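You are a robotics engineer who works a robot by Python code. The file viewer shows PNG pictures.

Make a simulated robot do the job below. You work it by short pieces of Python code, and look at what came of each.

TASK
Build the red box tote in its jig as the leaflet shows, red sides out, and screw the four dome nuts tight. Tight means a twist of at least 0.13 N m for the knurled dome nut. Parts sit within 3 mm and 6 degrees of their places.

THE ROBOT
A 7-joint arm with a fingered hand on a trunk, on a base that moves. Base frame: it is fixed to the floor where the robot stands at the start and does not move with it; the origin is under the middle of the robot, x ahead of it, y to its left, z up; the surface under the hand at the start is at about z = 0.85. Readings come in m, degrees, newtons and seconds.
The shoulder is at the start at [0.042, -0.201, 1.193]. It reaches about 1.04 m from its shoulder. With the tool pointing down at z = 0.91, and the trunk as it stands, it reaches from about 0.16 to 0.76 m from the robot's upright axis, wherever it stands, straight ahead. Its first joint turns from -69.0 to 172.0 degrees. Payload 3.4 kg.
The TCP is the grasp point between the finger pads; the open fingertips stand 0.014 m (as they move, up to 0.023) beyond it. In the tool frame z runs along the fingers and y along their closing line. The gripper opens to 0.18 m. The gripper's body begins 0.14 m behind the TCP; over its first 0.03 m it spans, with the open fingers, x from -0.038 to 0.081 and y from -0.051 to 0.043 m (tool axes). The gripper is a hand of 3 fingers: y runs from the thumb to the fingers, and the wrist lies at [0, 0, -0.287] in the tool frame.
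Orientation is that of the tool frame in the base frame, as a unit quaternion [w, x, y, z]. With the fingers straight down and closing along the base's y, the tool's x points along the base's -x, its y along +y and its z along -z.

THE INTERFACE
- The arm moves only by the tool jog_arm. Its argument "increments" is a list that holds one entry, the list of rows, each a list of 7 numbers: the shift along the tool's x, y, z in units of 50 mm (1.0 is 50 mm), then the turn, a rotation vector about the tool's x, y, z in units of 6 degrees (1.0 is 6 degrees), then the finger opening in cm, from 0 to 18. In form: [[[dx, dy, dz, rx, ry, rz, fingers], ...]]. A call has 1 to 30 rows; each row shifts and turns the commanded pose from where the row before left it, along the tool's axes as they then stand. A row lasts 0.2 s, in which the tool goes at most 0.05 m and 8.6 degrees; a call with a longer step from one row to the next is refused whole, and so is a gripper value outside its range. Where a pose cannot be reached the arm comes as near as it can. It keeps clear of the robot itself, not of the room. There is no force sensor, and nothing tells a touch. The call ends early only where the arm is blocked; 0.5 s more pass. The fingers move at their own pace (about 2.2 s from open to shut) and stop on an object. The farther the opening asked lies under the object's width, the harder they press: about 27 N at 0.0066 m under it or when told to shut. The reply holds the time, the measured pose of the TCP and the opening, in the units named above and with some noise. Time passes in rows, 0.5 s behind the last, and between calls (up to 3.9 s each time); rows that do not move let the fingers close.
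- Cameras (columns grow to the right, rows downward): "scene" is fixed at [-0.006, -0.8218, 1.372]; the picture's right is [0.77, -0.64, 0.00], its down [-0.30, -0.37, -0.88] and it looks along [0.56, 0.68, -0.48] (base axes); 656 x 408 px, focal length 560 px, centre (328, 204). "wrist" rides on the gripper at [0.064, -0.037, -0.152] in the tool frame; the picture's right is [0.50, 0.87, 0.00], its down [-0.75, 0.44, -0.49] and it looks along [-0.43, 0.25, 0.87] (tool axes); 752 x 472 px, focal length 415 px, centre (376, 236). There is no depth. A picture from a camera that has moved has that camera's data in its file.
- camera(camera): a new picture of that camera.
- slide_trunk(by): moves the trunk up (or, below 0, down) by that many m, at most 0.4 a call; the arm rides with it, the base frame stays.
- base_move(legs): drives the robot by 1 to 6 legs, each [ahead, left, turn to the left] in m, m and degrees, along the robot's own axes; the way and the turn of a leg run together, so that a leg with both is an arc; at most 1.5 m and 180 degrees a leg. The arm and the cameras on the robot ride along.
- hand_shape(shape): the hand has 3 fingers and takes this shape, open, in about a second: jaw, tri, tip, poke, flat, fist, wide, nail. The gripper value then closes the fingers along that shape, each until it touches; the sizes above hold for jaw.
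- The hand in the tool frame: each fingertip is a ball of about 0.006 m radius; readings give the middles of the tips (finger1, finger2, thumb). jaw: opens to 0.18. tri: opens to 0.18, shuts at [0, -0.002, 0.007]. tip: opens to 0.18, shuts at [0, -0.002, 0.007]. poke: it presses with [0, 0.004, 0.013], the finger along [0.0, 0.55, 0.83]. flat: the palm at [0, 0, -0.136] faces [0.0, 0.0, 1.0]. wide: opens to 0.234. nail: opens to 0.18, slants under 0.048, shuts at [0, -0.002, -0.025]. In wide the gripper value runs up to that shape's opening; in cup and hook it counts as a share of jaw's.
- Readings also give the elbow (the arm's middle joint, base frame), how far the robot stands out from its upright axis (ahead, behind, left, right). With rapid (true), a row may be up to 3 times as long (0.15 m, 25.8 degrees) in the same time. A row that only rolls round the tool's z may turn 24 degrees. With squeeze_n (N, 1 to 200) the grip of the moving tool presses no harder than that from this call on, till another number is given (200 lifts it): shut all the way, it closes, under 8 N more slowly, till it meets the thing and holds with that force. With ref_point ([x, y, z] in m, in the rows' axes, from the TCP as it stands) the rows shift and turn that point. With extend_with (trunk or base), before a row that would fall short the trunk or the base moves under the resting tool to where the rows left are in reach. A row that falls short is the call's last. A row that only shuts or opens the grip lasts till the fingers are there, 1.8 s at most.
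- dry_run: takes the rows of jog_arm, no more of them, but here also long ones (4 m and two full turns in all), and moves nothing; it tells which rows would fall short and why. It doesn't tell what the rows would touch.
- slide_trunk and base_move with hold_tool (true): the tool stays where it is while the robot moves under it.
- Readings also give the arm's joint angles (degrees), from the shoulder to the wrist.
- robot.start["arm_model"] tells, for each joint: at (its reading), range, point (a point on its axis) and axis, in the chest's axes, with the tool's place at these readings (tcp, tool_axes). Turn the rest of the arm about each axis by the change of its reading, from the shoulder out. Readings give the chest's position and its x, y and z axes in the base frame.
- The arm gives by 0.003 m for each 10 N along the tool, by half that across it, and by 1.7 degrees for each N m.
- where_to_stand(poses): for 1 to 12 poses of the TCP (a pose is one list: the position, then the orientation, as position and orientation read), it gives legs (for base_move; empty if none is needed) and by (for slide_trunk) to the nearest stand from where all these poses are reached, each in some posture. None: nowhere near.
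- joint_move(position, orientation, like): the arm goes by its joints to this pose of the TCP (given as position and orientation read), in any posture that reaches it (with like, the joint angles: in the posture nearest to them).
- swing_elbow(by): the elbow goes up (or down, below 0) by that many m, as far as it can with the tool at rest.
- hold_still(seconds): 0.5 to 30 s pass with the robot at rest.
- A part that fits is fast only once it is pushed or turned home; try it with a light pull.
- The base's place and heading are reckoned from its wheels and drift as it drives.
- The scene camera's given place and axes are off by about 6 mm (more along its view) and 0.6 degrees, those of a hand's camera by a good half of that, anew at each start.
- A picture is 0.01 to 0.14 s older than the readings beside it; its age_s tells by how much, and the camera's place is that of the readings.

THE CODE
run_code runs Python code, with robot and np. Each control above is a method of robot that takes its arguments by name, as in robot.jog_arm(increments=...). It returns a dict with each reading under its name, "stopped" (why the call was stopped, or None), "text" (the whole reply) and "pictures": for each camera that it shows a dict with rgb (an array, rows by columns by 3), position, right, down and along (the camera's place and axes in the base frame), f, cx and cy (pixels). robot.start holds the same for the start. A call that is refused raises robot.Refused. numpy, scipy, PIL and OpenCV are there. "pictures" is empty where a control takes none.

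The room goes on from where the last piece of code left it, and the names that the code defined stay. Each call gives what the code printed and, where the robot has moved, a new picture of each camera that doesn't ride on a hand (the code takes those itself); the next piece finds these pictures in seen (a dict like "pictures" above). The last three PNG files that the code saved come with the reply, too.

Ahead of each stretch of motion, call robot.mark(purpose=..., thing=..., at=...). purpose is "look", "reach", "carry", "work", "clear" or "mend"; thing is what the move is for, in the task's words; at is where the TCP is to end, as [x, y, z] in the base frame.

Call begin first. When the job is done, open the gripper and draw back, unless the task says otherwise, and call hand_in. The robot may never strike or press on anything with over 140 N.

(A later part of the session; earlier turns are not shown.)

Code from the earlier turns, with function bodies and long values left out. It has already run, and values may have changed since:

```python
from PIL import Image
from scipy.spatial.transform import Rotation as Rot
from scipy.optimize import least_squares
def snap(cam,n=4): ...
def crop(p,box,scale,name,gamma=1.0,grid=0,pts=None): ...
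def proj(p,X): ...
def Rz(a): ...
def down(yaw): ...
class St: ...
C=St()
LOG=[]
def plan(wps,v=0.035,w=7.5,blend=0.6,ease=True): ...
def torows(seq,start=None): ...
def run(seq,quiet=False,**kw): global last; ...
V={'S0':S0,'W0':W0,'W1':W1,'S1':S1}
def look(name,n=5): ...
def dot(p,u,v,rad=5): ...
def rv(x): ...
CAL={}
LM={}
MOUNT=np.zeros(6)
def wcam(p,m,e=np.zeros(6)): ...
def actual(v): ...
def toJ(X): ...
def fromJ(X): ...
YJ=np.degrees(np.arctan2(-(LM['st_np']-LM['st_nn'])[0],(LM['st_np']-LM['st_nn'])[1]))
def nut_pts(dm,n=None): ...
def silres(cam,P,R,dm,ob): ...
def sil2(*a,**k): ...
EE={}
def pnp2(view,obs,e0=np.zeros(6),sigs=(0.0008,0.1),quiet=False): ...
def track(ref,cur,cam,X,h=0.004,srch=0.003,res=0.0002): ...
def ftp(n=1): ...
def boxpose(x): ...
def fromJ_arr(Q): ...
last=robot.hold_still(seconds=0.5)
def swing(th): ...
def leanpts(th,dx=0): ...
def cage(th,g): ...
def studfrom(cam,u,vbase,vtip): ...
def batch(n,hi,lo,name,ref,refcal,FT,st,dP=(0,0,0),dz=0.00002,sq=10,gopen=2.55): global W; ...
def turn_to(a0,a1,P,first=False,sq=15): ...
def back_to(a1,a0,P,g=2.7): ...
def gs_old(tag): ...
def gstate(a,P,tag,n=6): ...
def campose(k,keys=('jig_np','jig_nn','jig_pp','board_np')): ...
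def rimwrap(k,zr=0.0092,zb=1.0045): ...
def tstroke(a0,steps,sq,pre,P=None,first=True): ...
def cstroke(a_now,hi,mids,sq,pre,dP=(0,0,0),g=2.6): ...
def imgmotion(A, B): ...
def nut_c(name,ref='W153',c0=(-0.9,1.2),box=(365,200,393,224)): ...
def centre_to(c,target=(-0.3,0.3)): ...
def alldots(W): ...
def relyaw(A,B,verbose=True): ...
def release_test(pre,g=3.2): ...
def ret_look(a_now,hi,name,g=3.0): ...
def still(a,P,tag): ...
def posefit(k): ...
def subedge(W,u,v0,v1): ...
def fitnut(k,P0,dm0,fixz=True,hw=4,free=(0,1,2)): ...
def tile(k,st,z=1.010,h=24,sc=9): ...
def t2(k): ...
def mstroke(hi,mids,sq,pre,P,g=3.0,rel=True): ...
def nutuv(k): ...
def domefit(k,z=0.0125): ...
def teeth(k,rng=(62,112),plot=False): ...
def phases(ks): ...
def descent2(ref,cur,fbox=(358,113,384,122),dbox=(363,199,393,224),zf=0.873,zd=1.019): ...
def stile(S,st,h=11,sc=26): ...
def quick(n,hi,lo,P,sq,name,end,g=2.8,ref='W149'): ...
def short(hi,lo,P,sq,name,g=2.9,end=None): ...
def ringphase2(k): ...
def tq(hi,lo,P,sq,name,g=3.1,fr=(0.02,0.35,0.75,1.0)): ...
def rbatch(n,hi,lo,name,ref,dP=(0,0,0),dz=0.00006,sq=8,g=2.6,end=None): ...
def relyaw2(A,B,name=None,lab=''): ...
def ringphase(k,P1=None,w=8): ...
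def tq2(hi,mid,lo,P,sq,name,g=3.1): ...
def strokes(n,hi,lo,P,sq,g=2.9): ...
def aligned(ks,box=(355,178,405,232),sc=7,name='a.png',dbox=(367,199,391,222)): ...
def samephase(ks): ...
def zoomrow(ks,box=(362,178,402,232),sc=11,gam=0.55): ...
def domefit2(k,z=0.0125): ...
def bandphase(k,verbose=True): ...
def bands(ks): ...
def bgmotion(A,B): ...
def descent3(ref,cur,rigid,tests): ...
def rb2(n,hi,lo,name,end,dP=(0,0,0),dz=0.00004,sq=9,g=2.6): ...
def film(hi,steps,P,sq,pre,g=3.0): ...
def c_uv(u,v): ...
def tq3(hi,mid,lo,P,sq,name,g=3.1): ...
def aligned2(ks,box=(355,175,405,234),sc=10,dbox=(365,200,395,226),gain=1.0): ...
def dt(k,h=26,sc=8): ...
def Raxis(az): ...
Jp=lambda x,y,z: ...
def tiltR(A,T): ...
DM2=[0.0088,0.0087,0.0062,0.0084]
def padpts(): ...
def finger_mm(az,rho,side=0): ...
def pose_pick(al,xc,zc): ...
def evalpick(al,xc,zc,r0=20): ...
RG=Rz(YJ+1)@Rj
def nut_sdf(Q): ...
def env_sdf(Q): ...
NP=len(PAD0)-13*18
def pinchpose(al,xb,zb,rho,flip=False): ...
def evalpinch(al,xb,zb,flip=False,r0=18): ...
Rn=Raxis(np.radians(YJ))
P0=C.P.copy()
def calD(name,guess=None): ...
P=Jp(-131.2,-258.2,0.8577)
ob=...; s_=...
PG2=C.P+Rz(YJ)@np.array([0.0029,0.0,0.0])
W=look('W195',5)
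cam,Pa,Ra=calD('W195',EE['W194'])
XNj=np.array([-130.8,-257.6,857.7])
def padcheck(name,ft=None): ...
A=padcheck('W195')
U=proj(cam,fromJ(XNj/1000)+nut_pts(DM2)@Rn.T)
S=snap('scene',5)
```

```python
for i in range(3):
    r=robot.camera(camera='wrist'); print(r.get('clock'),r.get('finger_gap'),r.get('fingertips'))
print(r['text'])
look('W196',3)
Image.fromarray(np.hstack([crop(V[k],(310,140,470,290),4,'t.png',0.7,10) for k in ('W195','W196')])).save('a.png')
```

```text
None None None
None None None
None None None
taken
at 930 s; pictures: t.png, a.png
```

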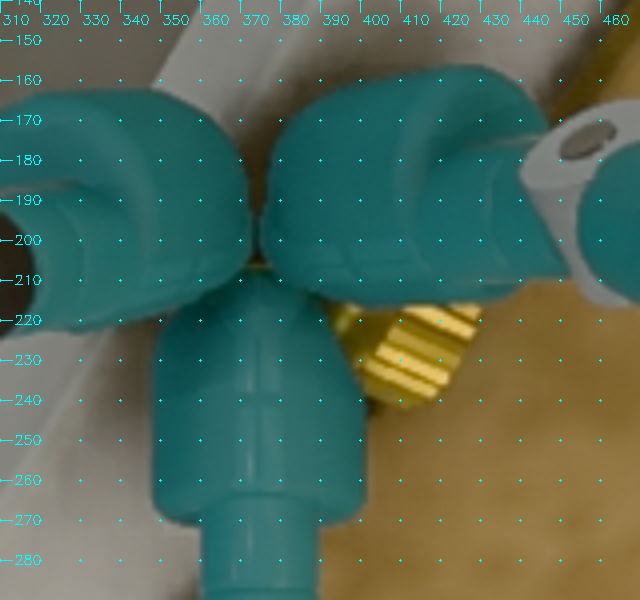

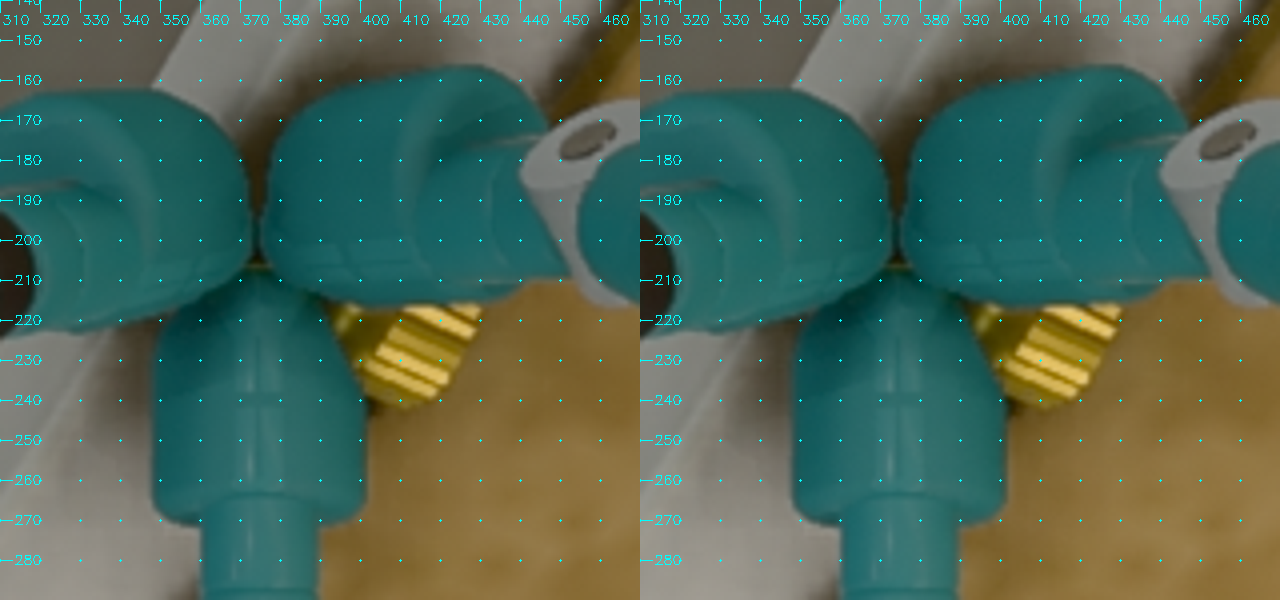

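```python
for i,(P,R,g,r) in enumerate(LOG):
    if P[2]<0.885 and R[2,2]<-0.97:
        ft=np.array(r['fingertips'])*1000
        print(i,r['clock'],'J',(toJ(P)*1000).round(1),'g',round(g,2),'gap',r['finger_gap'],'err',((np.array(r['position'])-P)*1000).round(1),'rad',np.hypot(ft[:,0],ft[:,1]).round(1),'z',ft[:,2].round(1))
print()
T=np.array([[r['finger_gap']*1000,np.hypot(*(np.array(r['fingertips'])[:,:2]*1000).T).mean(),np.array(r['fingertips'])[:,2].mean()*1000,g] for P,R,g,r in LOG if g>0 and r.get('shape')=='jaw'])
for lo,hi in ((10,20),(20,25),(25,30),(30,40),(40,60),(60,80),(80,110),(110,150),(150,190)):
    m=(T[:,0]>lo)&(T[:,0]<=hi)
    if m.any(): print(lo,hi,m.sum(),T[m].mean(0).round(1))
```

```text
43 105.6 J [   0.4 -325.7  878. ] g 2.9 gap 0.0279 err [ 1.1  0.1 -0.8] rad [21.3 21.9 20.8] z [8.7 8.  7.8]
44 106.8 J [  -0.8 -325.7  879.9] g 0.0 gap 0.013 err [ 2.4 -0.3  0.4] rad [5.3 5.9 4.8] z [3.9 4.  2.5]
46 110.6 J [ -34.8 -325.8  878.5] g 0 gap 0.0067 err [ 2.3 -0.9 -0.8] rad [2.5 4.4 5.9] z [6.2 5.8 3.8]
47 113.0 J [ -34.8 -325.8  878.5] g 3.0 gap 0.0278 err [ 2.3 -0.8 -0.8] rad [20.8 20.5 21.3] z [6.9 7.5 8.4]
49 117.9 J [   1.2 -278.2  878.9] g 12.6 gap 0.1245 err [ 0.2 -0.5  0.5] rad [69.1 70.4 70.5] z [7.5 6.8 7.1]
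50 119.4 J [   1.2 -278.2  877.3] g 0.0 gap 0.0827 err [0.5 0.1 0.9] rad [45.9 46.9 48.7] z [7.2 7.1 6.9]
51 123.4 J [   1.2 -278.2  877.3] g 12.4 gap 0.1231 err [0.5 0.1 1.1] rad [68.5 67.9 67.9] z [6.8 6.8 7.5]
52 124.6 J [   1.7 -289.4  880.9] g 12.0 gap 0.121 err [ 2.6 -0.5 -0. ] rad [66.3 67.3 67. ] z [6.8 6.7 6.9]
53 125.9 J [   1.7 -289.4  880.9] g 10.9 gap 0.1056 err [ 2.3 -0.8 -0.1] rad [60.3 59.9 59.1] z [7.1 7.1 7.2]
55 128.2 J [   1.7 -289.4  880.7] g 10.9 gap 0.1083 err [ 1.5 -1.1 -0.8] rad [61.6 60.7 60.6] z [7.7 7.  6.4]
56 129.4 J [   1.7 -289.4  880.7] g 10.3 gap 0.1024 err [ 1.8 -1.1 -0.8] rad [60.7 60.2 55.6] z [7.3 7.5 6.6]
57 130.2 J [   1.7 -289.4  880.7] g 12.0 gap 0.1191 err [ 1.7 -1.2 -0.8] rad [66.6 67.1 66.1] z [6.8 6.8 7.3]
59 134.8 J [ -17.4 -361.5  879.7] g 14.4 gap 0.1429 err [ 1.2 -1.2  0. ] rad [79.  78.3 79.6] z [7.8 7.2 6.9]
60 136.9 J [ -17.4 -361.5  881. ] g 12.7 gap 0.1289 err [ 1.4 -1.1 -0.8] rad [67.2 67.7 71.6] z [8.3 7.6 6.6]
63 144.2 J [  -2.6 -311.8  883.4] g 12.0 gap 0.1189 err [ 1.4 -2.2  0.8] rad [66.  67.4 65.9] z [7.7 6.6 6.9]
64 146.5 J [  -2.6 -311.8  883.4] g 10.6 gap 0.1081 err [ 1.6 -2.5  0.9] rad [61.4 61.2 59.6] z [7.3 6.9 7.5]
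66 150.2 J [  -2.6 -311.8  883.4] g 10.6 gap 0.1072 err [ 1.5 -1.6  0.5] rad [61.2 60.8 59.5] z [7.3 7.5 7.3]
67 151.2 J [  -2.6 -311.8  883.4] g 11.9 gap 0.1177 err [ 1.7 -2.1 -0.3] rad [65.9 64.5 65.5] z [7.2 7.7 7. ]
68 152.5 J [  -4.  -290.6  883.2] g 11.9 gap 0.1183 err [ 2.   0.2 -0.6] rad [65.9 66.1 65.5] z [7.2 6.8 7. ]
69 155.2 J [  -3.9 -291.6  884.8] g 8.6 gap 0.0921 err [ 2.1 -0.3 -0.2] rad [58.4 58.8 45.8] z [7.  6.5 7.7]
70 167.2 J [  -3.9 -291.6  884.8] g 7.2 gap 0.096 err [ 2.  -0.3 -0.1] rad [59.1 59.  48.9] z [7.8 8.3 7. ]
103 235.4 J [  77.3 -173.   864.2] g 2.5 gap 0.0263 err [ 2.5 -0.9  0.1] rad [18.7 18.9 19.6] z [7.6 7.2 6.8]
104 236.4 J [  77.3 -173.   863.2] g 0.0 gap 0.0134 err [ 2.2 -0.4  1.6] rad [14.5 14.6 13.6] z [8.5 6.9 7.8]
105 237.5 J [  77.3 -173.   875.2] g 0.0 gap 0.0161 err [ 1.4  0.8 -0.2] rad [11.4 14.  12.1] z [7.2 7.1 5.1]
144 389.7 J [ 137.1 -112.8  863.8] g 2.5 gap 0.0246 err [ 1.1 -0.1  1.4] rad [18.7 19.4 19.6] z [7.9 7.2 9.1]
145 390.7 J [ 136.6 -111.7  863.1] g 0 gap 0.0132 err [2.4 0.7 2.1] rad [14.8 13.8 12.3] z [6.8 6.3 7.8]
146 392.1 J [ 136.6 -111.7  883.1] g 0 gap 0.0148 err [ 0.7  1.2 -1.4] rad [12.9 13.8 10.3] z [6.3 6.3 5.7]
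189 507.3 J [-106.2  -39.5  864.5] g 0 gap 0.0159 err [ 0.8  0.3 -1. ] rad [13.4 14.4 11.5] z [6.9 7.5 5.5]
190 508.4 J [-108.2  -39.8  884.5] g 0 gap 0.0156 err [ 2.6  0.7 -2. ] rad [12.5 14.4 12. ] z [7.  7.5 6.1]
323 924.7 J [-155.8 -257.5  880.1] g 2.8 gap 0.0286 err [ 1.8 -1.1 -0.6] rad [19.  20.6 21.4] z [7.3 8.3 6.5]
324 927.4 J [-155.5 -257.3  868.1] g 0 gap 0.0071 err [ 2.2  0.9 -1.2] rad [8.8 8.2 1.2] z [4.7 4.6 5.1]
325 929.0 J [-155.5 -257.3  865.9] g 2.3 gap 0.023 err [ 1.1  0.1 -0.7] rad [18.4 17.9 17. ] z [6.6 8.3 6.5]
326 930.2 J [-152.6 -257.3  865.9] g 1.3 gap 0.0131 err [ 1.4 -0.3 -1. ] rad [10.8 11.2 13.1] z [6.1 7.1 6.3]

10 20 10 [17.2 11.8  5.9  1.5]
20 25 40 [23.2 17.5  7.   2.4]
25 30 49 [27.8 20.   7.   2.8]
30 40 27 [32.5 22.2  7.1  3.2]
40 60 2 [42.6 27.3  7.2  4.2]
80 110 15 [100.2  57.5   7.3   9.1]
110 150 15 [125.8  69.2   7.2  12.7]
150 190 3 [170.   90.9   7.6  18. ]
at 930 s; pictures: none, as the robot has not moved
```

```python
XNj=np.array([-131.2,-257.8,857.7]); XB=-131.2
def env_sdf(Q):
    d=np.c_[XB-Q[:,0],Q[:,2]-859]; b=np.linalg.norm(np.maximum(d,0),axis=1)+np.minimum(d.max(1),0)
    d=np.c_[-163.5-Q[:,0],Q[:,2]-849.1]; t=np.linalg.norm(np.maximum(d,0),axis=1)+np.minimum(d.max(1),0)
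    return b.min(),t.min()
def evalF(al,xb,zb,r0=20):
    eb=et=99; hit=None
    for rho in np.arange(r0,10,-0.25):
        P,R=pinchpose(al,xb,zb,rho,True); Q=P+finger_mm(30,rho)@R.T; d=nut_sdf(Q)
        if d.min()<-0.2:
            i=d.argmin(); q=Q[i]
            c=P+R@np.array([rho*0.866,rho/2,7]) if i>=NP else q
            g=np.array([nut_sdf(c[None]+e*0.3)[0]-nut_sdf(c[None]-e*0.3)[0] for e in np.eye(3)]); g/=np.linalg.norm(g)
            th=[]
            for rt in (r0,rho,10):
                Qt=P+finger_mm(-90,rt)@R.T; th.append((round(env_sdf(Qt)[0],1),round(nut_sdf(Qt).min(),1)))
            Qo=P+finger_mm(30,r0)@R.T
            return dict(rho=rho,what='ball' if i>=NP else 'pad',q=(q-XNj).round(1),n=g.round(2),ang=round(np.degrees(np.arccos(abs(g[1])))),env=np.round(env_sdf(Q),1),env_open=np.round(env_sdf(Qo),1),thumb=np.array(th).tolist(),padgap=round(d[:NP].min(),1))
for al in (10,15,20,25,30,35,40,45,50,60,70):
    for xb in (-139,-137):
        for zb in np.arange(859,868,0.5):
            P,R=pinchpose(al,xb,zb,16,True)
            if min(env_sdf(P+finger_mm(30,16)@R.T))>-0.6: break
        print(al,xb,zb,evalF(al,xb,zb))
```

```text
10 -139 860.0 {'rho': np.float64(16.25), 'what': 'ball', 'q': array([-6.5, -8.4,  0.9]), 'n': array([ 0.  , -0.99,  0.16]), 'ang': 9, 'env': array([ 0.1, -0.5]), 'env_open': array([ 1.6, -0.8]), 'thumb': [[-2.5, 13.9], [-3.2, 10.2], [-4.3, 4.1]], 'padgap': np.float64(1.7)}
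10 -137 862.5 {'rho': np.float64(15.5), 'what': 'ball', 'q': array([-6.5, -7.7,  3.1]), 'n': array([ 0.  , -0.94,  0.34]), 'ang': 20, 'env': array([-0.6,  2. ]), 'env_open': array([0.9, 1.6]), 'thumb': [[-0.1, 15.6], [-0.9, 11.1], [-1.8, 5.7]], 'padgap': np.float64(1.5)}
15 -139 860.5 {'rho': np.float64(16.25), 'what': 'ball', 'q': array([-8.4, -8.4,  1. ]), 'n': array([ 0.  , -0.98,  0.2 ]), 'ang': 11, 'env': array([ 0.1, -0.6]), 'env_open': array([ 1.8, -1. ]), 'thumb': [[1.5, 13.4], [0.5, 9.8], [-1.1, 3.7]], 'padgap': np.float64(1.8)}
15 -137 863.0 {'rho': np.float64(15.25), 'what': 'ball', 'q': array([-6.4, -7.5,  3.5]), 'n': array([ 0.  , -0.93,  0.37]), 'ang': 22, 'env': array([-0.3,  1.9]), 'env_open': array([1.1, 1.3]), 'thumb': [[3.9, 15.3], [2.6, 10.5], [1.3, 5.4]], 'padgap': np.float64(1.4)}
20 -139 861.0 {'rho': np.float64(16.0), 'what': 'ball', 'q': array([-8.2, -8.1,  1.5]), 'n': array([ 0.  , -0.97,  0.23]), 'ang': 13, 'env': array([ 0.3, -0.5]), 'env_open': array([ 1.9, -1.2]), 'thumb': [[5.5, 13.1], [4.1, 9.1], [2.0, 3.2]], 'padgap': np.float64(1.7)}
20 -137 862.5 {'rho': np.float64(15.5), 'what': 'ball', 'q': array([-6.2, -7.7,  3. ]), 'n': array([ 0.  , -0.94,  0.34]), 'ang': 20, 'env': array([-0.3,  1. ]), 'env_open': array([0.7, 0.2]), 'thumb': [[6.9, 15.1], [5.3, 10.6], [3.5, 5.2]], 'padgap': np.float64(1.2)}
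25 -139 861.5 {'rho': np.float64(16.0), 'what': 'ball', 'q': array([-8.1, -8.1,  2. ]), 'n': array([ 0.  , -0.96,  0.26]), 'ang': 15, 'env': array([ 0.5, -0.5]), 'env_open': array([ 2. , -1.4]), 'thumb': [[8.4, 12.9], [6.7, 8.9], [4.1, 3.1]], 'padgap': np.float64(1.8)}
25 -137 862.0 {'rho': np.float64(15.75), 'what': 'ball', 'q': array([-6.1, -7.9,  2.5]), 'n': array([ 0.  , -0.95,  0.3 ]), 'ang': 17, 'env': array([-0.6, -0. ]), 'env_open': array([ 0.3, -0.9]), 'thumb': [[8.8, 14.9], [7.0, 10.6], [4.6, 5.0]], 'padgap': np.float64(1.1)}
30 -139 862.0 {'rho': np.float64(15.75), 'what': 'ball', 'q': array([-7.9, -7.9,  2.5]), 'n': array([ 0.  , -0.95,  0.3 ]), 'ang': 17, 'env': array([ 0.6, -0.5]), 'env_open': array([ 2.1, -1.5]), 'thumb': [[10.9, 12.9], [8.8, 8.7], [5.9, 2.9]], 'padgap': np.float64(1.7)}
30 -137 863.5 {'rho': np.float64(15.0), 'what': 'ball', 'q': array([-5.9, -7.3,  4. ]), 'n': array([ 0.  , -0.91,  0.41]), 'ang': 24, 'env': array([-0.2,  1. ]), 'env_open': array([ 0.9, -0.2]), 'thumb': [[12.2, 15.1], [9.8, 10.1], [7.2, 5.1]], 'padgap': np.float64(0.8)}
35 -139 862.5 {'rho': np.float64(15.5), 'what': 'ball', 'q': array([-7.7, -7.7,  3. ]), 'n': array([ 0.  , -0.94,  0.34]), 'ang': 20, 'env': array([ 0.6, -0.3]), 'env_open': array([ 2. , -1.6]), 'thumb': [[13.4, 13.2], [10.9, 8.8], [7.7, 3.4]], 'padgap': np.float64(1.5)}
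35 -137 862.5 {'rho': np.float64(15.5), 'what': 'ball', 'q': array([-5.7, -7.7,  3. ]), 'n': array([ 0.  , -0.94,  0.34]), 'ang': 20, 'env': array([-0.6, -0.3]), 'env_open': array([ 0.4, -1.6]), 'thumb': [[13.4, 14.8], [10.9, 10.3], [7.7, 4.8]], 'padgap': np.float64(0.7)}
40 -139 862.5 {'rho': np.float64(15.5), 'what': 'ball', 'q': array([-7.6, -7.7,  3. ]), 'n': array([ 0.  , -0.94,  0.34]), 'ang': 20, 'env': array([ 0.3, -0.5]), 'env_open': array([ 1.9, -2. ]), 'thumb': [[15.4, 13.5], [12.5, 9.0], [8.9, 3.5]], 'padgap': np.float64(1.3)}
40 -137 864.5 {'rho': np.float64(14.5), 'what': 'ball', 'q': array([-4.6, -7.4,  3.9]), 'n': array([ 0.  , -0.88,  0.48]), 'ang': 28, 'env': array([-0.2,  1.5]), 'env_open': array([ 0.6, -0.3]), 'thumb': [[17.0, 15.8], [13.5, 10.4], [10.6, 5.9]], 'padgap': np.float64(0.4)}
45 -139 863.0 {'rho': np.float64(15.25), 'what': 'ball', 'q': array([-7.4, -7.5,  3.5]), 'n': array([ 0.  , -0.93,  0.37]), 'ang': 22, 'env': array([ 0.6, -0.3]), 'env_open': array([ 1.7, -1.9]), 'thumb': [[17.5, 14.0], [14.2, 9.3], [10.5, 4.3]], 'padgap': np.float64(1.0)}
45 -137 863.5 {'rho': np.float64(15.0), 'what': 'ball', 'q': array([-5.4, -7.3,  4. ]), 'n': array([ 0.  , -0.91,  0.41]), 'ang': 24, 'env': array([-0.6,  0.2]), 'env_open': array([ 0. , -1.5]), 'thumb': [[17.9, 15.5], [14.4, 10.6], [10.9, 5.6]], 'padgap': np.float64(0.3)}
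50 -139 863.0 {'rho': np.float64(15.25), 'what': 'ball', 'q': array([-7.3, -7.5,  3.5]), 'n': array([ 0.  , -0.93,  0.37]), 'ang': 22, 'env': array([ 0.2, -0.4]), 'env_open': array([ 1.4, -2.3]), 'thumb': [[19.2, 14.4], [15.5, 9.8], [11.5, 4.8]], 'padgap': np.float64(0.8)}
50 -137 865.5 {'rho': np.float64(13.75), 'what': 'pad', 'q': array([-9.4, -7.7,  1.5]), 'n': array([-0.19, -0.96,  0.19]), 'ang': 16, 'env': array([-0.4,  2.1]), 'env_open': array([ 0.2, -0.3]), 'thumb': [[21.1, 16.9], [16.3, 10.7], [13.4, 7.1]], 'padgap': np.float64(-0.4)}
60 -139 863.5 {'rho': np.float64(15.0), 'what': 'ball', 'q': array([-7.9, -8. ,  2.5]), 'n': array([ 0.  , -0.91,  0.41]), 'ang': 24, 'env': array([-0.1, -0.2]), 'env_open': array([ 0.8, -2.4]), 'thumb': [[22.3, 15.8], [18.0, 11.0], [13.7, 6.4]], 'padgap': np.float64(0.3)}
60 -137 867.0 {'rho': np.float64(14.0), 'what': 'pad', 'q': array([-8.3, -7.9,  2.5]), 'n': array([-0.78, -0.61,  0.16]), 'ang': 53, 'env': array([-0.5,  3.3]), 'env_open': array([-0.2,  0.7]), 'thumb': [[25.4, 19.2], [20.2, 13.4], [16.7, 9.6]], 'padgap': np.float64(-0.3)}
70 -139 865.0 {'rho': np.float64(14.25), 'what': 'ball', 'q': array([-7.3, -7.3,  4. ]), 'n': array([ 0.  , -0.86,  0.51]), 'ang': 31, 'env': array([-0.5,  0.8]), 'env_open': array([-0. , -1.9]), 'thumb': [[25.5, 18.2], [20.1, 12.8], [16.2, 8.8]], 'padgap': np.float64(-0.2)}
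70 -137 867.5 {'rho': np.float64(14.0), 'what': 'pad', 'q': array([-8.7, -7.6,  2.1]), 'n': array([ 0.33, -0.91,  0.25]), 'ang': 24, 'env': array([-1.3,  3.3]), 'env_open': array([-1.3,  0.5]), 'thumb': [[27.9, 20.7], [22.3, 14.9], [18.5, 11.1]], 'padgap': np.float64(-0.4)}
at 930 s; pictures: none, as the robot has not moved
```

```python
def Fpose(al,xb,zb,rho,yb=None):
    P,R=pinchpose(al,xb,zb,rho,True)
    if yb is not None: P[1]=yb
    return fromJ(P/1000),Rz(YJ)@R
def tilted(al,psi): return Rz(YJ)@rv(np.radians([0,-al,0]))@down(psi)
def pathF(al):
    Pp,Rp=Fpose(al,-139,863+16,20.3)
    P0=C.P-Rz(YJ)@np.array([0.002,0,0])
    top=Jp(-148,-258,0.902)
    w=[(P0+[0,0,0.022],RG,2.8,0.012)]
    for f in (0.25,0.5,0.75): w.append((top+(Pp-top)*max(0,f-0.5),tilted(10+(al-10)*f,271-181*f),2.8))
    w.append((Pp,Rp,2.8))
    return w
for al in (35,45):
    w=pathF(al); seq=plan(w,v=0.02,w=8); print(al,len(seq))
    r=robot.dry_run(increments=[torows(seq[:30])]); print(r['text'])
```

```text
35 26
every row is in reach
fingertips at the last pose, as now bent (base frame): [[0.296, -0.276, 0.882], [0.3, -0.256, 0.881], [0.311, -0.268, 0.89]]
45 26
every row is in reach
fingertips at the last pose, as now bent (base frame): [[0.295, -0.276, 0.883], [0.299, -0.256, 0.882], [0.309, -0.268, 0.893]]
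at 930 s; pictures: scene
```

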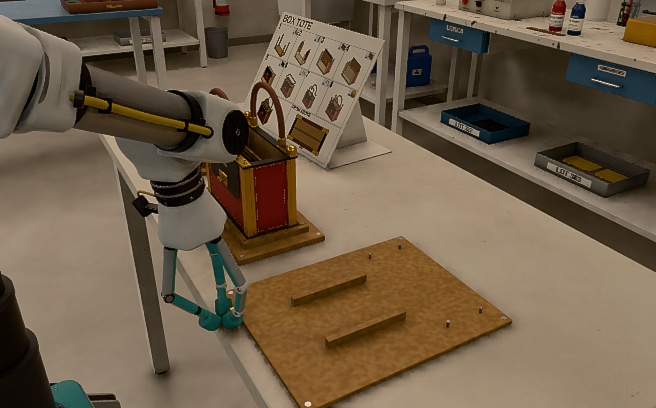

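```python
AL=40
Pp,Rp=Fpose(AL,-139,862.5+17,20.3); Pg,Rg=Fpose(AL,-139,862.5,15.5)
P0=C.P-Rz(YJ)@np.array([0.0025,0,0]); top=Jp(-150,-258,0.900)
pre=[(C.P+(P0-C.P)*0.6,RG,C.g),(P0,RG,2.4),(P0,RG,2.4)]
sv=(C.P,C.R,C.g); C.P,C.R,C.g=pre[-1]
w=[(P0+[0,0,0.024],RG,2.4,0.012)]
for f in (0.25,0.5,0.75): w.append((top+(Pp-top)*max(0,f-0.5),tilted(10+(AL-10)*f,271-181*f),2.4 if f<0.3 else 3.0))
w.append((Pp,Rp,3.0))
seq=plan(w,v=0.02,w=8); C.P,C.R,C.g=sv
def padclr(P,R,g):
    Rj=Rz(-YJ)@R; Pj=toJ(P)*1000; Q=np.vstack([Pj+finger_mm(a,g*5+6.3)@Rj.T for a in (30,150,-90)])
    return np.round(np.r_[env_sdf(Q),nut_sdf(Q).min()],1)
for s in pre[1:]+seq: print(padclr(*s),round(s[2],2),end='; ')
seq=[(P,R,2.4 if g<2.7 else 3.0) for P,R,g in seq]
print(len(pre+seq)); print(robot.dry_run(increments=[torows((pre+seq)[:30])])['text'])
```

```text
[-0.8  1.9  2.2] 2.4; [-0.8  1.9  2.2] 2.4; [1.5 8.4 4.3] 2.4; [10.5 18.8 11.1] 2.4; [17.4 24.5 17.1] 2.4; [20.1 25.2 19.1] 2.4; [22.2 25.2 20.7] 2.4; [24.3 25.4 22.4] 2.4; [26.5 26.1 24.1] 2.4; [28.4 27.2 25.1] 2.41; [29.8 27.9 25.4] 2.48; [31.  28.6 25.5] 2.58; [30.6 27.1 25.2] 2.69; [29.3 25.6 24.9] 2.79; [28.2 24.5 24.6] 2.89; [27.6 23.4 24. ] 2.98; [27.7 21.9 22.9] 3.0; [28.3 20.5 21.6] 3.0; [29.6 19.1 20.3] 3.0; [30.  17.9 19.1] 3.0; [28.1 17.  17.9] 3.0; [25.9 16.1 16.6] 3.0; [22.9 15.5 14.9] 3.0; [19.8 15.1 13.6] 3.0; [16.8 15.1 12.6] 3.0; [14.  15.3 12. ] 3.0; [11.7 15.8 12.1] 3.0; [10.3 16.2 12.6] 3.0; 29
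every row is in reach
fingertips at the last pose, as now bent (base frame): [[0.295, -0.275, 0.883], [0.299, -0.256, 0.882], [0.31, -0.268, 0.892]]
at 930 s; pictures: scene
```

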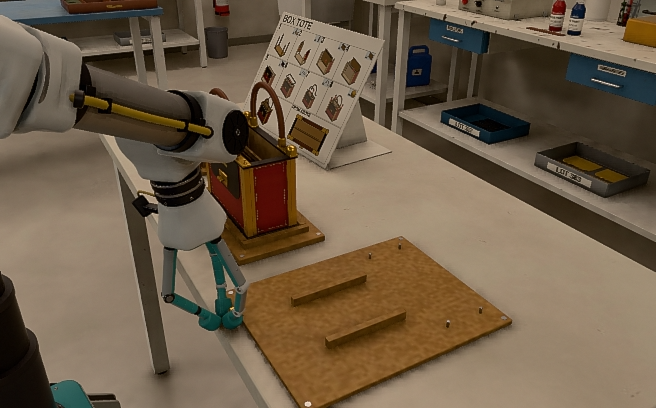

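```python
Pp,Rp=Fpose(AL,-139,862.5+12,20.3)
pre=[(C.P+(P0-C.P)*0.6,RG,2.4),(P0,RG,2.4),(P0,RG,2.4)]
sv=(C.P,C.R,C.g); C.P,C.R,C.g=pre[-1]
w=[(P0+[0,0,0.024],RG,2.4,0.012)]
for f in (0.25,0.5,0.75): w.append((top+(Pp-top)*max(0,f-0.5),tilted(10+(AL-10)*f,271-181*f),2.4))
w.append((Pp,Rp,2.4))
seq=plan(w,v=0.02,w=8); C.P,C.R,C.g=sv
seq=[(P,R,2.4 if i<8 else 2.8) for i,(P,R,g) in enumerate(seq)]
print(np.min([padclr(*s) for s in seq[3:]],0),len(pre+seq))
robot.mark(purpose='mend',thing='fourth dome nut: turn the hand round to reach its band',at=[float(x) for x in Pg])
run(pre+seq)
look('W197',1); W=look('W197',5); print(ftp())
c0=wcam(W,MOUNT); pts=np.array([proj(c0,LM[k]) for k in LM if k.startswith(('board','jig','p1','p2')) and (LM[k]-c0['position'])@c0['along']>0.03])
crop(W,(0,0,752,472),1.6,'a.png',0.7,0,pts)
crop(W,(320,150,460,280),7,'b.png',0.7,10,proj(c0,fromJ(XNj/1000)+nut_pts(DM2)@Rn.T)[::6])
```

```text
[ 6.6 11.5  9.1] 29
t 937.4 P [ 0.2957 -0.2664  0.8863] err mm [ 1.9 -1.1 -0.1] rot err [-0.22 -0.25  0.43] yaw 80.5 gap 0.0272 q [102.5, 136.5, -131.6, 136.6, -140.0, 37.4, 28.2] stopped None
('rad', array([19.4, 20. , 19.3]), 'az', array([ 30., 151., -89.]), 'z', array([7.2, 7.5, 7. ]))
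at 937 s; pictures: scene, a.png, b.png
```

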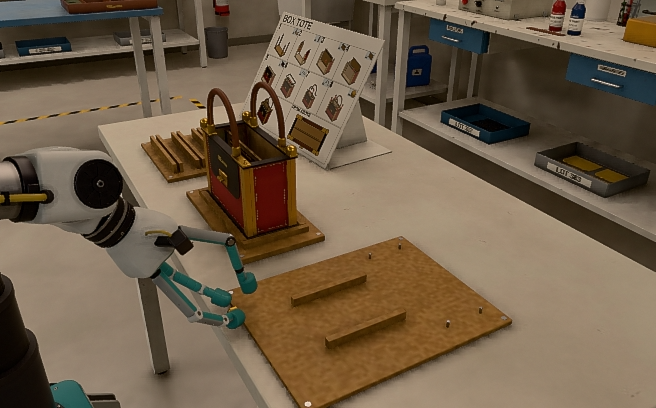

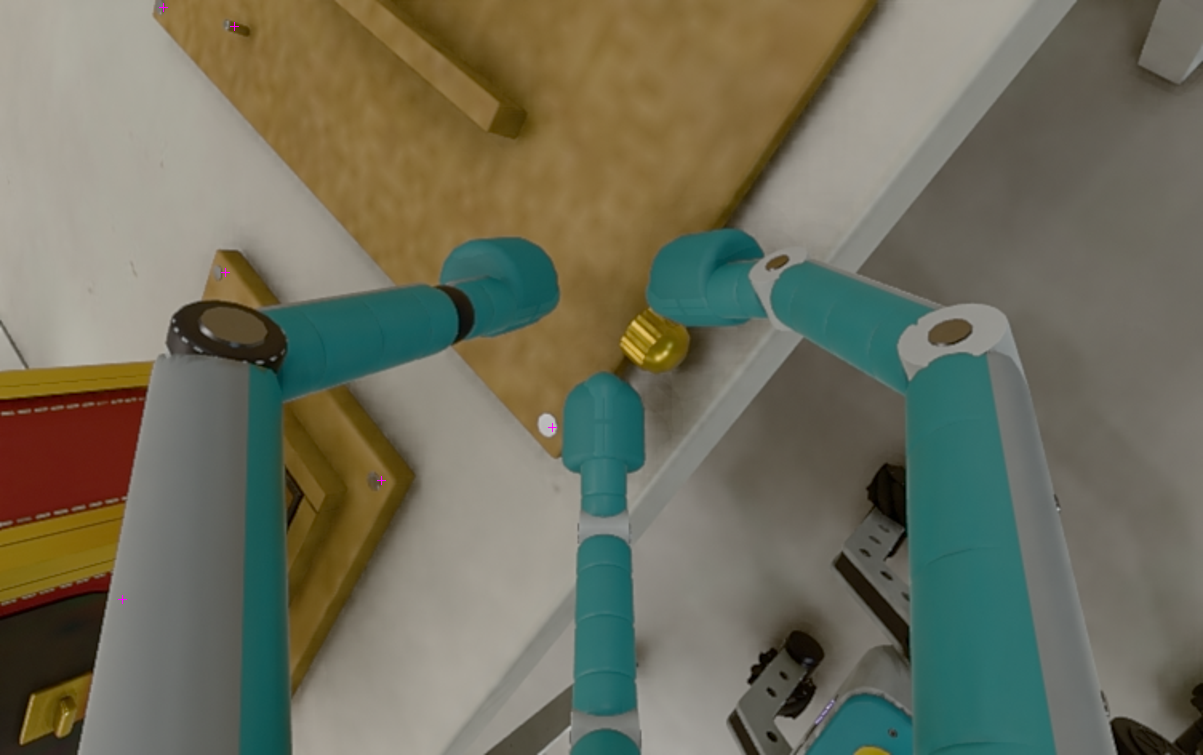

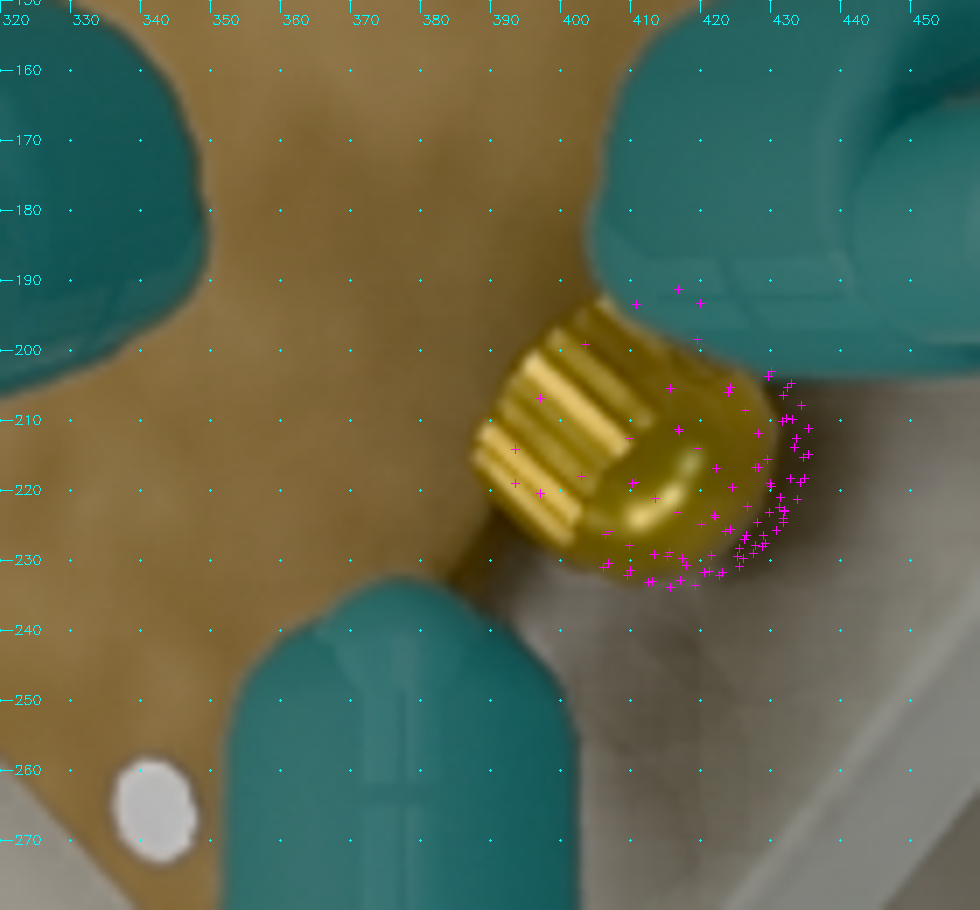

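```python
W=V['W197']
g={'board_np':(342,265.7,9),'jig_nn':(234.5,300.5,6),'jig_pn':(137,170.5,4),'board_pp':(99.5,4.5,4)}
obs=[]; ims=[]
for k,(u,v,rad) in g.items():
    uv=np.array(dot(W,u,v,rad)) if v>6 else np.array([u,v]); obs.append((k,uv,0.3 if k=='board_np' else 0.5)); print(k,uv)
    ims.append(crop(W,(int(u)-12,max(int(v)-12,0),int(u)+12,max(int(v)-12,0)+24),12,'t.png',0.8,4,np.array([uv])))
Image.fromarray(np.hstack(ims)).save('b.png')
cam=pnp2('W197',obs,sigs=(0.0015,0.3)); Pa,Ra=actual('W197'); print('actual J',(toJ(Pa)*1000).round(1),'cmd J',(toJ(C.P)*1000).round(1),'rot',np.degrees(Rot.from_matrix(Ra@C.R.T).as_rotvec()).round(2))
U=proj(cam,fromJ(XNj/1000)+nut_pts(DM2)@Rn.T)
from scipy.spatial import ConvexHull
crop(W,(375,180,445,245),14,'a.png',0.7,5,np.vstack([U[ConvexHull(U).vertices],U[72:144:2]]))
```

```text
board_np [342.18 265.81]
jig_nn [234.05 297.75]
jig_pn [135.77 169.86]
board_pp [99.5  4.5]
W197 e [-1.4361  0.3139 -0.1475] [-0.9114  0.1956 -0.1175] res [-0.4 -0.2  0.3  4.8  1.7 -0.  -0.3 -0.6]
actual J [-135.8 -257.7  886. ] cmd J [-135.7 -257.8  886.4] rot [-1.07 -0.02  0.33]
at 937 s; pictures: t.png, b.png, a.png
```

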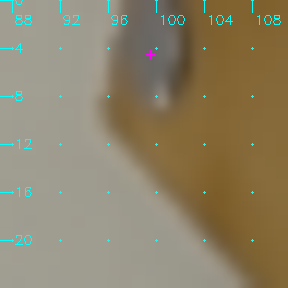

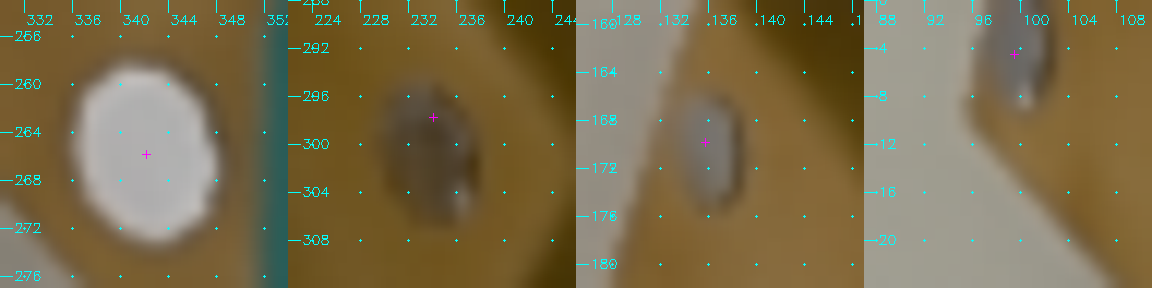

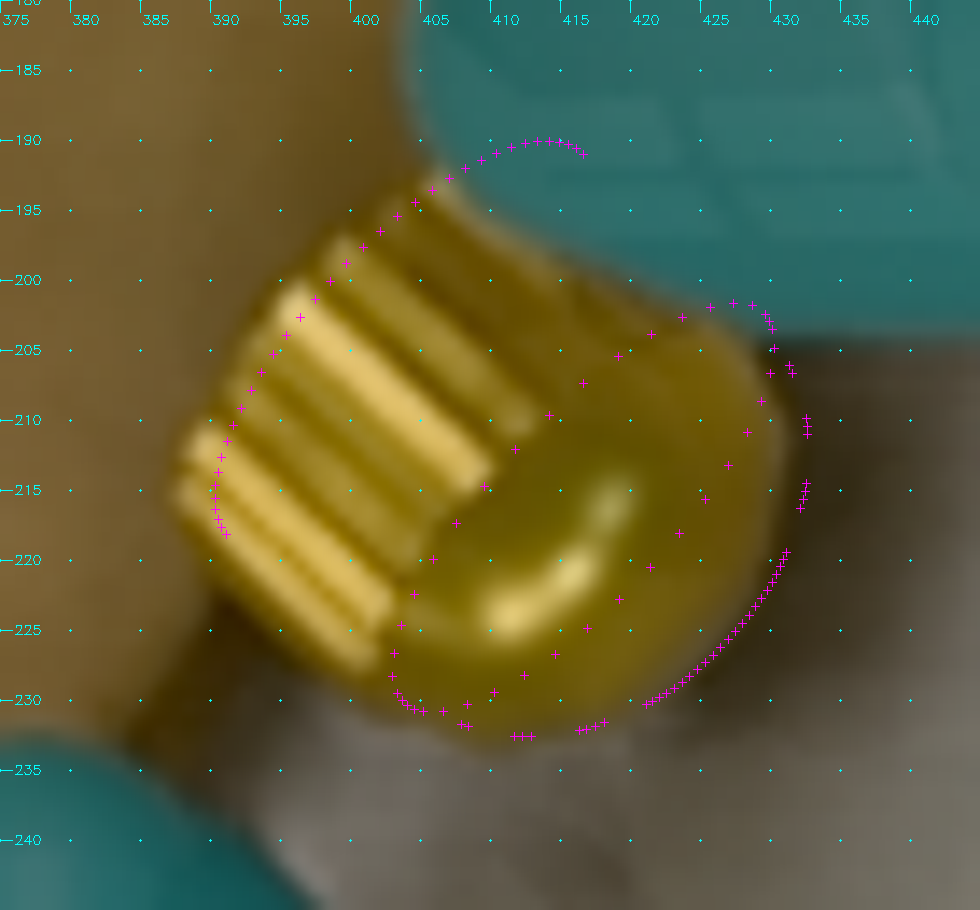

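```python
obs=[('board_np',np.array([342.18,265.81]),0.3),('jig_nn',np.array([233.7,300.7]),0.4),('jig_pn',np.array([136.3,170.7]),0.4),('board_pp',np.array([99.7,3.6]),0.6)]
cam=pnp2('W197',obs,sigs=(0.0015,0.4)); Pa,Ra=actual('W197'); print('actual J',(toJ(Pa)*1000).round(1),'cmd J',(toJ(C.P)*1000).round(1),'rot',np.degrees(Rot.from_matrix(Ra@C.R.T).as_rotvec()).round(2))
marks=[((431.2,210.5),(1,0)),((411,233.6),(0,1)),((425.6,226.4),(0.74,0.67)),((387.2,215),(-1,0)),((396.5,199.3),(-0.78,-0.62)),((394.5,226.3),(-0.64,0.77))]
ob=(np.array([m[0] for m in marks],float),np.array([m[1] for m in marks],float))
s_=least_squares(lambda y: silres(cam,np.r_[y,0.8577],Rn,DM2,ob)/0.5,fromJ(XNj/1000)[:2],x_scale=0.001,max_nfev=10)
Pn=np.r_[s_.x,0.8577]; print('nut J',toJ(Pn)*1000,s_.fun.round(1))
U=proj(cam,Pn+nut_pts(DM2)@Rn.T)
# board edge
E=np.array([proj(cam,Jp(-131.2,y,z)) for y in np.arange(-330,-200,4) for z in (0.859,0.8491)])
crop(W,(375,180,445,245),14,'a.png',0.7,5,np.vstack([U[ConvexHull(U).vertices],U[72:144:2]]))
crop(W,(330,60,520,300),4,'b.png',0.7,0,E)
Rj=Rz(-YJ)@Ra; Pj=toJ(Pa)*1000
for az in (30,150,-90): print(az,(Pj+Rj@np.array([20*np.cos(np.radians(az)),20*np.sin(np.radians(az)),7])).round(1))
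```

```text
W197 e [-0.8316  0.9246 -1.233 ] [-0.9758  0.0506 -0.2009] res [-0.1  0.4  0.4 -0.1  0.1 -1.9 -0.5  0.9]
actual J [-135.3 -257.   884.9] cmd J [-135.7 -257.8  886.4] rot [-1.13 -0.16  0.24]
nut J [-130.3843 -256.2455  857.7   ] [-2.   0.5 -0.9 -1.2 -1.3 -0.9]
30 [-138.3 -274.6  873.4]
150 [-138.4 -240.   872.8]
-90 [-115.5 -256.8  892.5]
at 937 s; pictures: a.png, b.png
```

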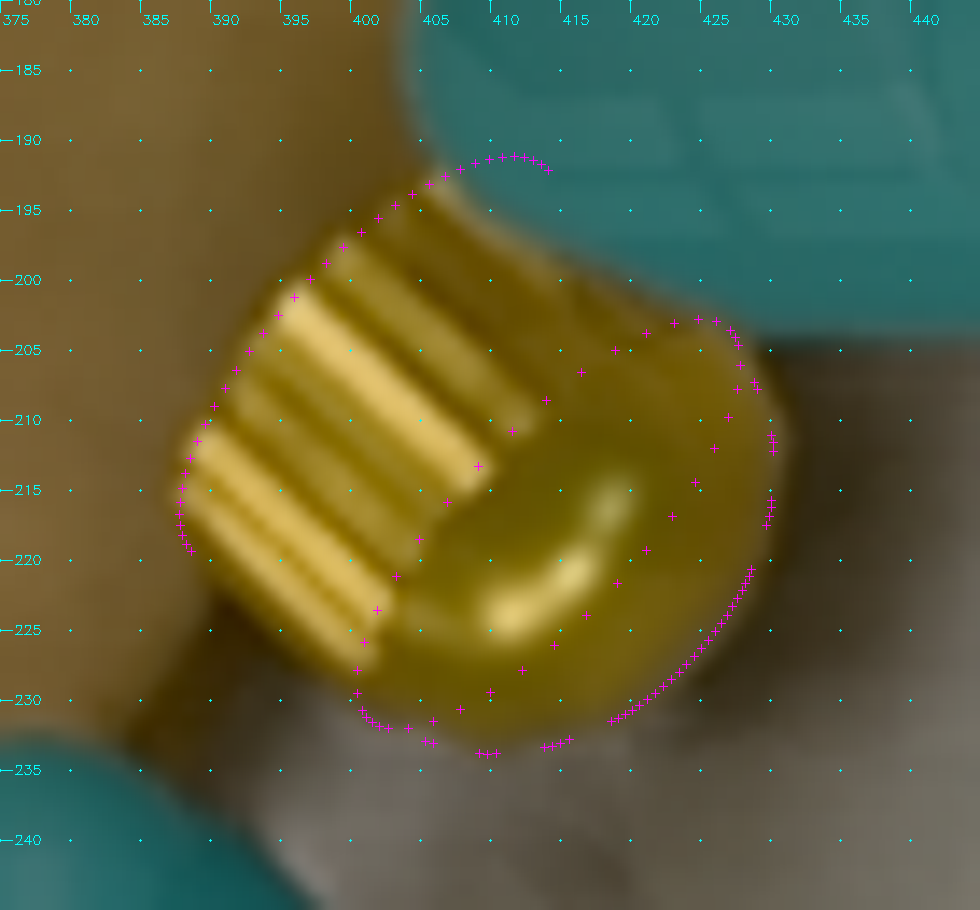

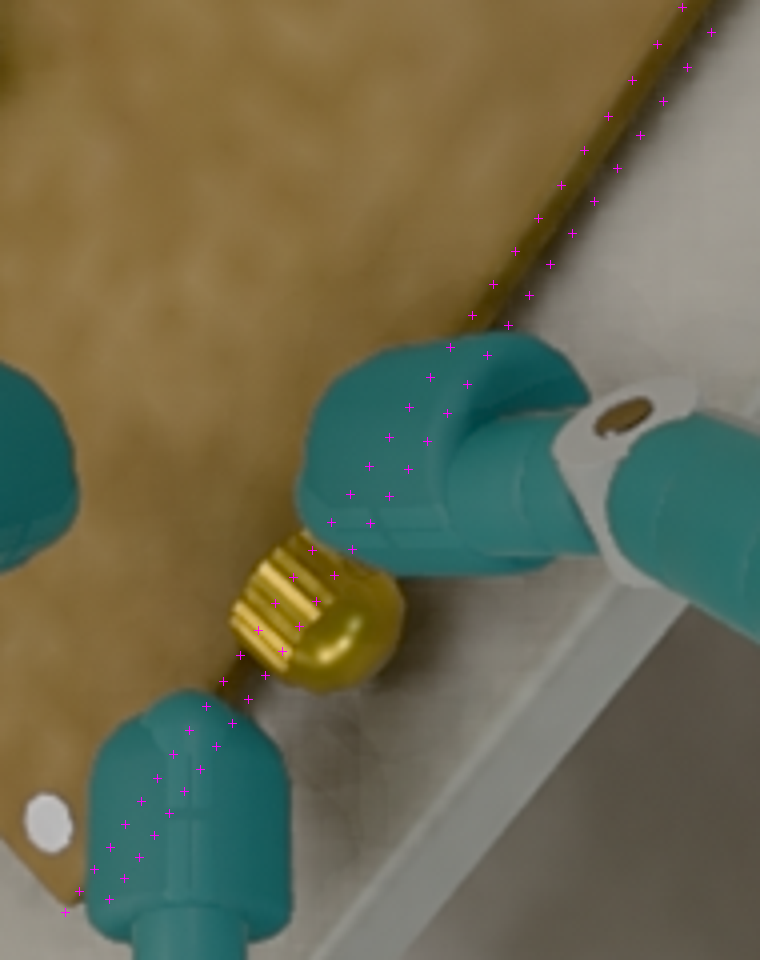

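```python
PF=C.P+Rz(YJ)@np.array([-0.00125,0.0008,-0.0115]); RF=C.R.copy(); P0=C.P.copy()
robot.mark(purpose='reach',thing='fourth dome nut',at=[float(x) for x in PF])
run([(P0+(PF-P0)*np.array([min(1,f*1.8),min(1,f*1.8),f]),RF,2.3) for f in (0.3,0.65,0.9,1.0)],squeeze_n=3)
look('W198',1); W=look('W198',5); print(ftp())
def calF(name,ref):
    W=V[name]; c0=wcam(W,MOUNT,EE[ref]); u,v=proj(c0,LM['board_np']); uv=np.array(dot(W,u,v,9)); print('dot',uv,(uv-[u,v]).round(1)); o=[('board_np',uv,0.3)]
    for k in ('jig_nn','jig_pn','p1p'):
        try:
            uv,q=track(ref,name,c0,LM[k],h=0.006); print(k,np.round(uv,1),round(float(q),2))
            if q>0.85: o.append((k,uv,0.4))
        except Exception as e: print(k,e)
    cam=pnp2(name,o,e0=EE[ref],sigs=(0.001,0.08)); Pa,Ra=actual(name); print('actual J',(toJ(Pa)*1000).round(1),'cmd J',(toJ(C.P)*1000).round(1)); return cam,Pa,Ra
cam,Pa,Ra=calF('W198','W197'); Rj=Rz(-YJ)@Ra; Pj=toJ(Pa)*1000
for az in (30,150,-90): print(az,(Pj+Rj@np.array([15.8*np.cos(np.radians(az)),15.8*np.sin(np.radians(az)),7])).round(1))
U=proj(cam,Pn+nut_pts(DM2)@Rn.T)
crop(W,(345,165,435,245),11,'a.png',0.7,5,np.vstack([U[ConvexHull(U).vertices],U[72:144:2]]))
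S=snap('scene',5); crop(S,(195,275,275,345),12,'c.png',0.7)
```

```text
t 938.5 P [ 0.2955 -0.2653  0.8724] err mm [ 2.8 -1.1 -2.5] rot err [-0.22 -0.25  0.43] yaw 80.5 gap 0.022 q [103.8, 136.6, -134.0, 135.6, -141.8, 36.7, 28.4] stopped None
('rad', array([17.6, 17.8, 18.2]), 'az', array([ 32., 148., -90.]), 'z', array([7.7, 6.4, 7.4]))
dot [327.06 267.68] [ 3.6 -2.8]
jig_nn unsupported operand type(s) for *: 'NoneType' and 'float'
jig_pn unsupported operand type(s) for *: 'NoneType' and 'float'
p1p unsupported operand type(s) for *: 'NoneType' and 'float'
W198 e [-0.365   2.6903  0.0699] [-0.9707  0.0481 -0.2009] res [-0.2  0.1]
actual J [-135.6 -255.9  872.2] cmd J [-137.  -257.   874.9]
30 [-137.  -269.8  862. ]
150 [-137.1 -242.4  861.4]
-90 [-119.  -255.8  877.1]
at 938 s; pictures: scene, a.png, c.png
```

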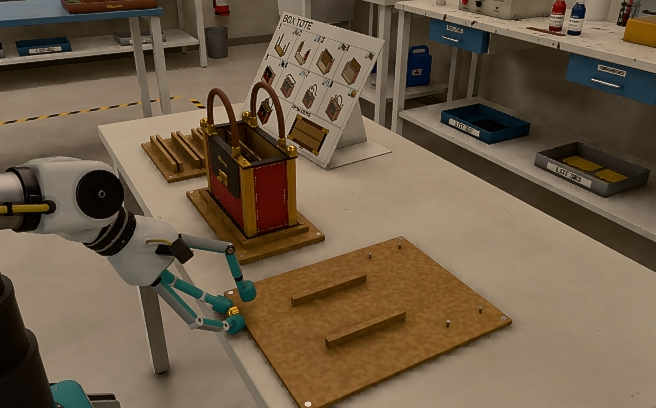

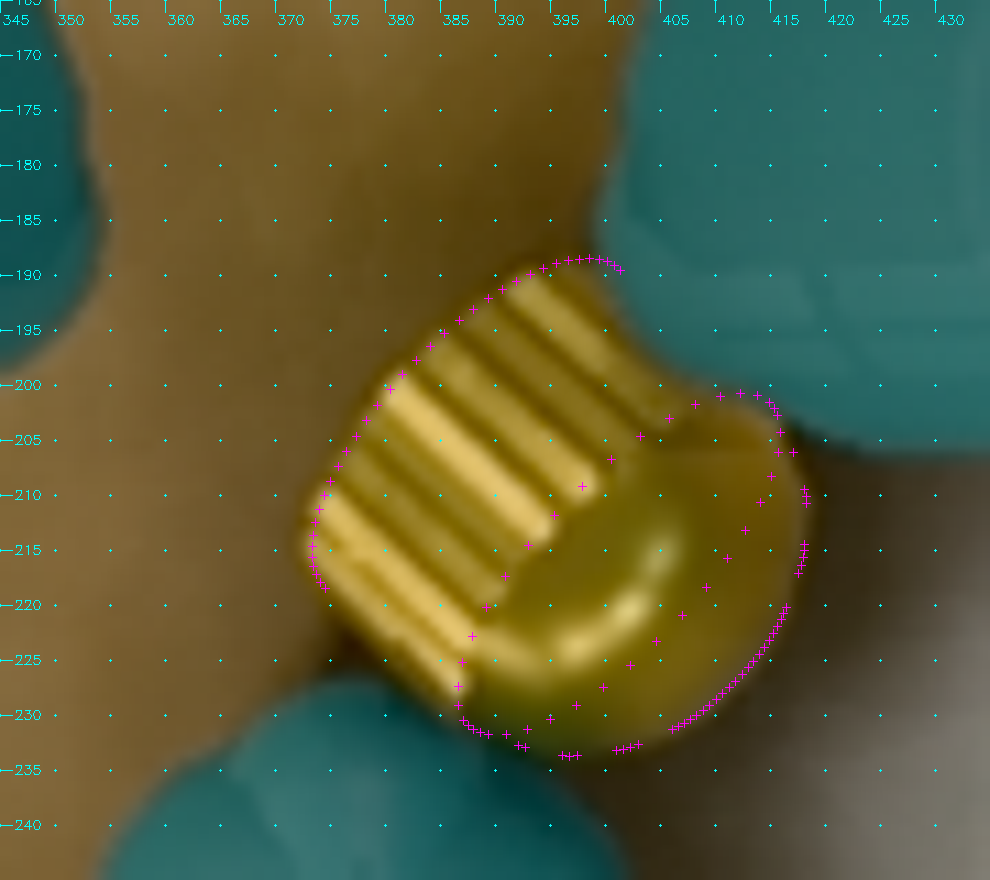

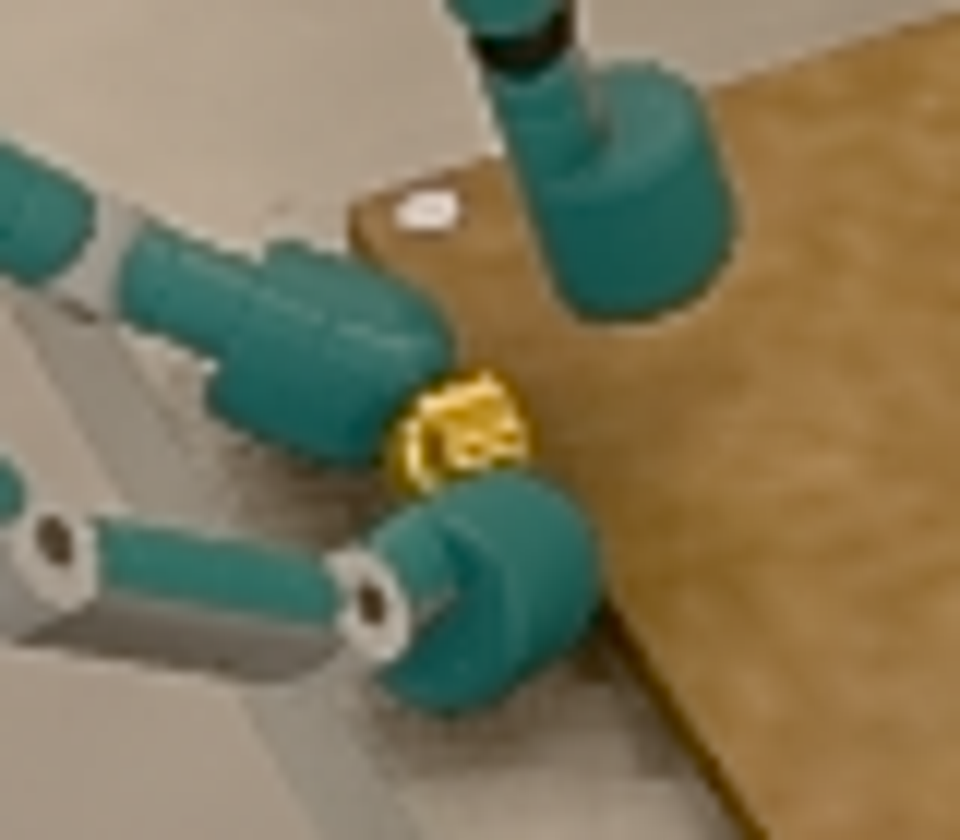

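```python
run([(PF,RF,1.5)],squeeze_n=3)
look('W199',1); W=look('W199',4); print(ftp())
Image.fromarray(np.hstack([crop(V[k],(335,160,445,250),6,'t.png',0.7,10) for k in ('W198','W199')])).save('a.png')
```

```text
t 939.4 P [ 0.2956 -0.2653  0.8724] err mm [ 2.9 -1.1 -2.5] rot err [-0.22 -0.25  0.43] yaw 80.5 gap 0.0172 q [103.8, 136.6, -134.0, 135.6, -141.8, 36.7, 28.4] stopped None
('rad', array([13.4, 14.5, 10.2]), 'az', array([ 28., 156., -90.]), 'z', array([7.2, 6.2, 6. ]))
at 940 s; pictures: scene, t.png, a.png
```

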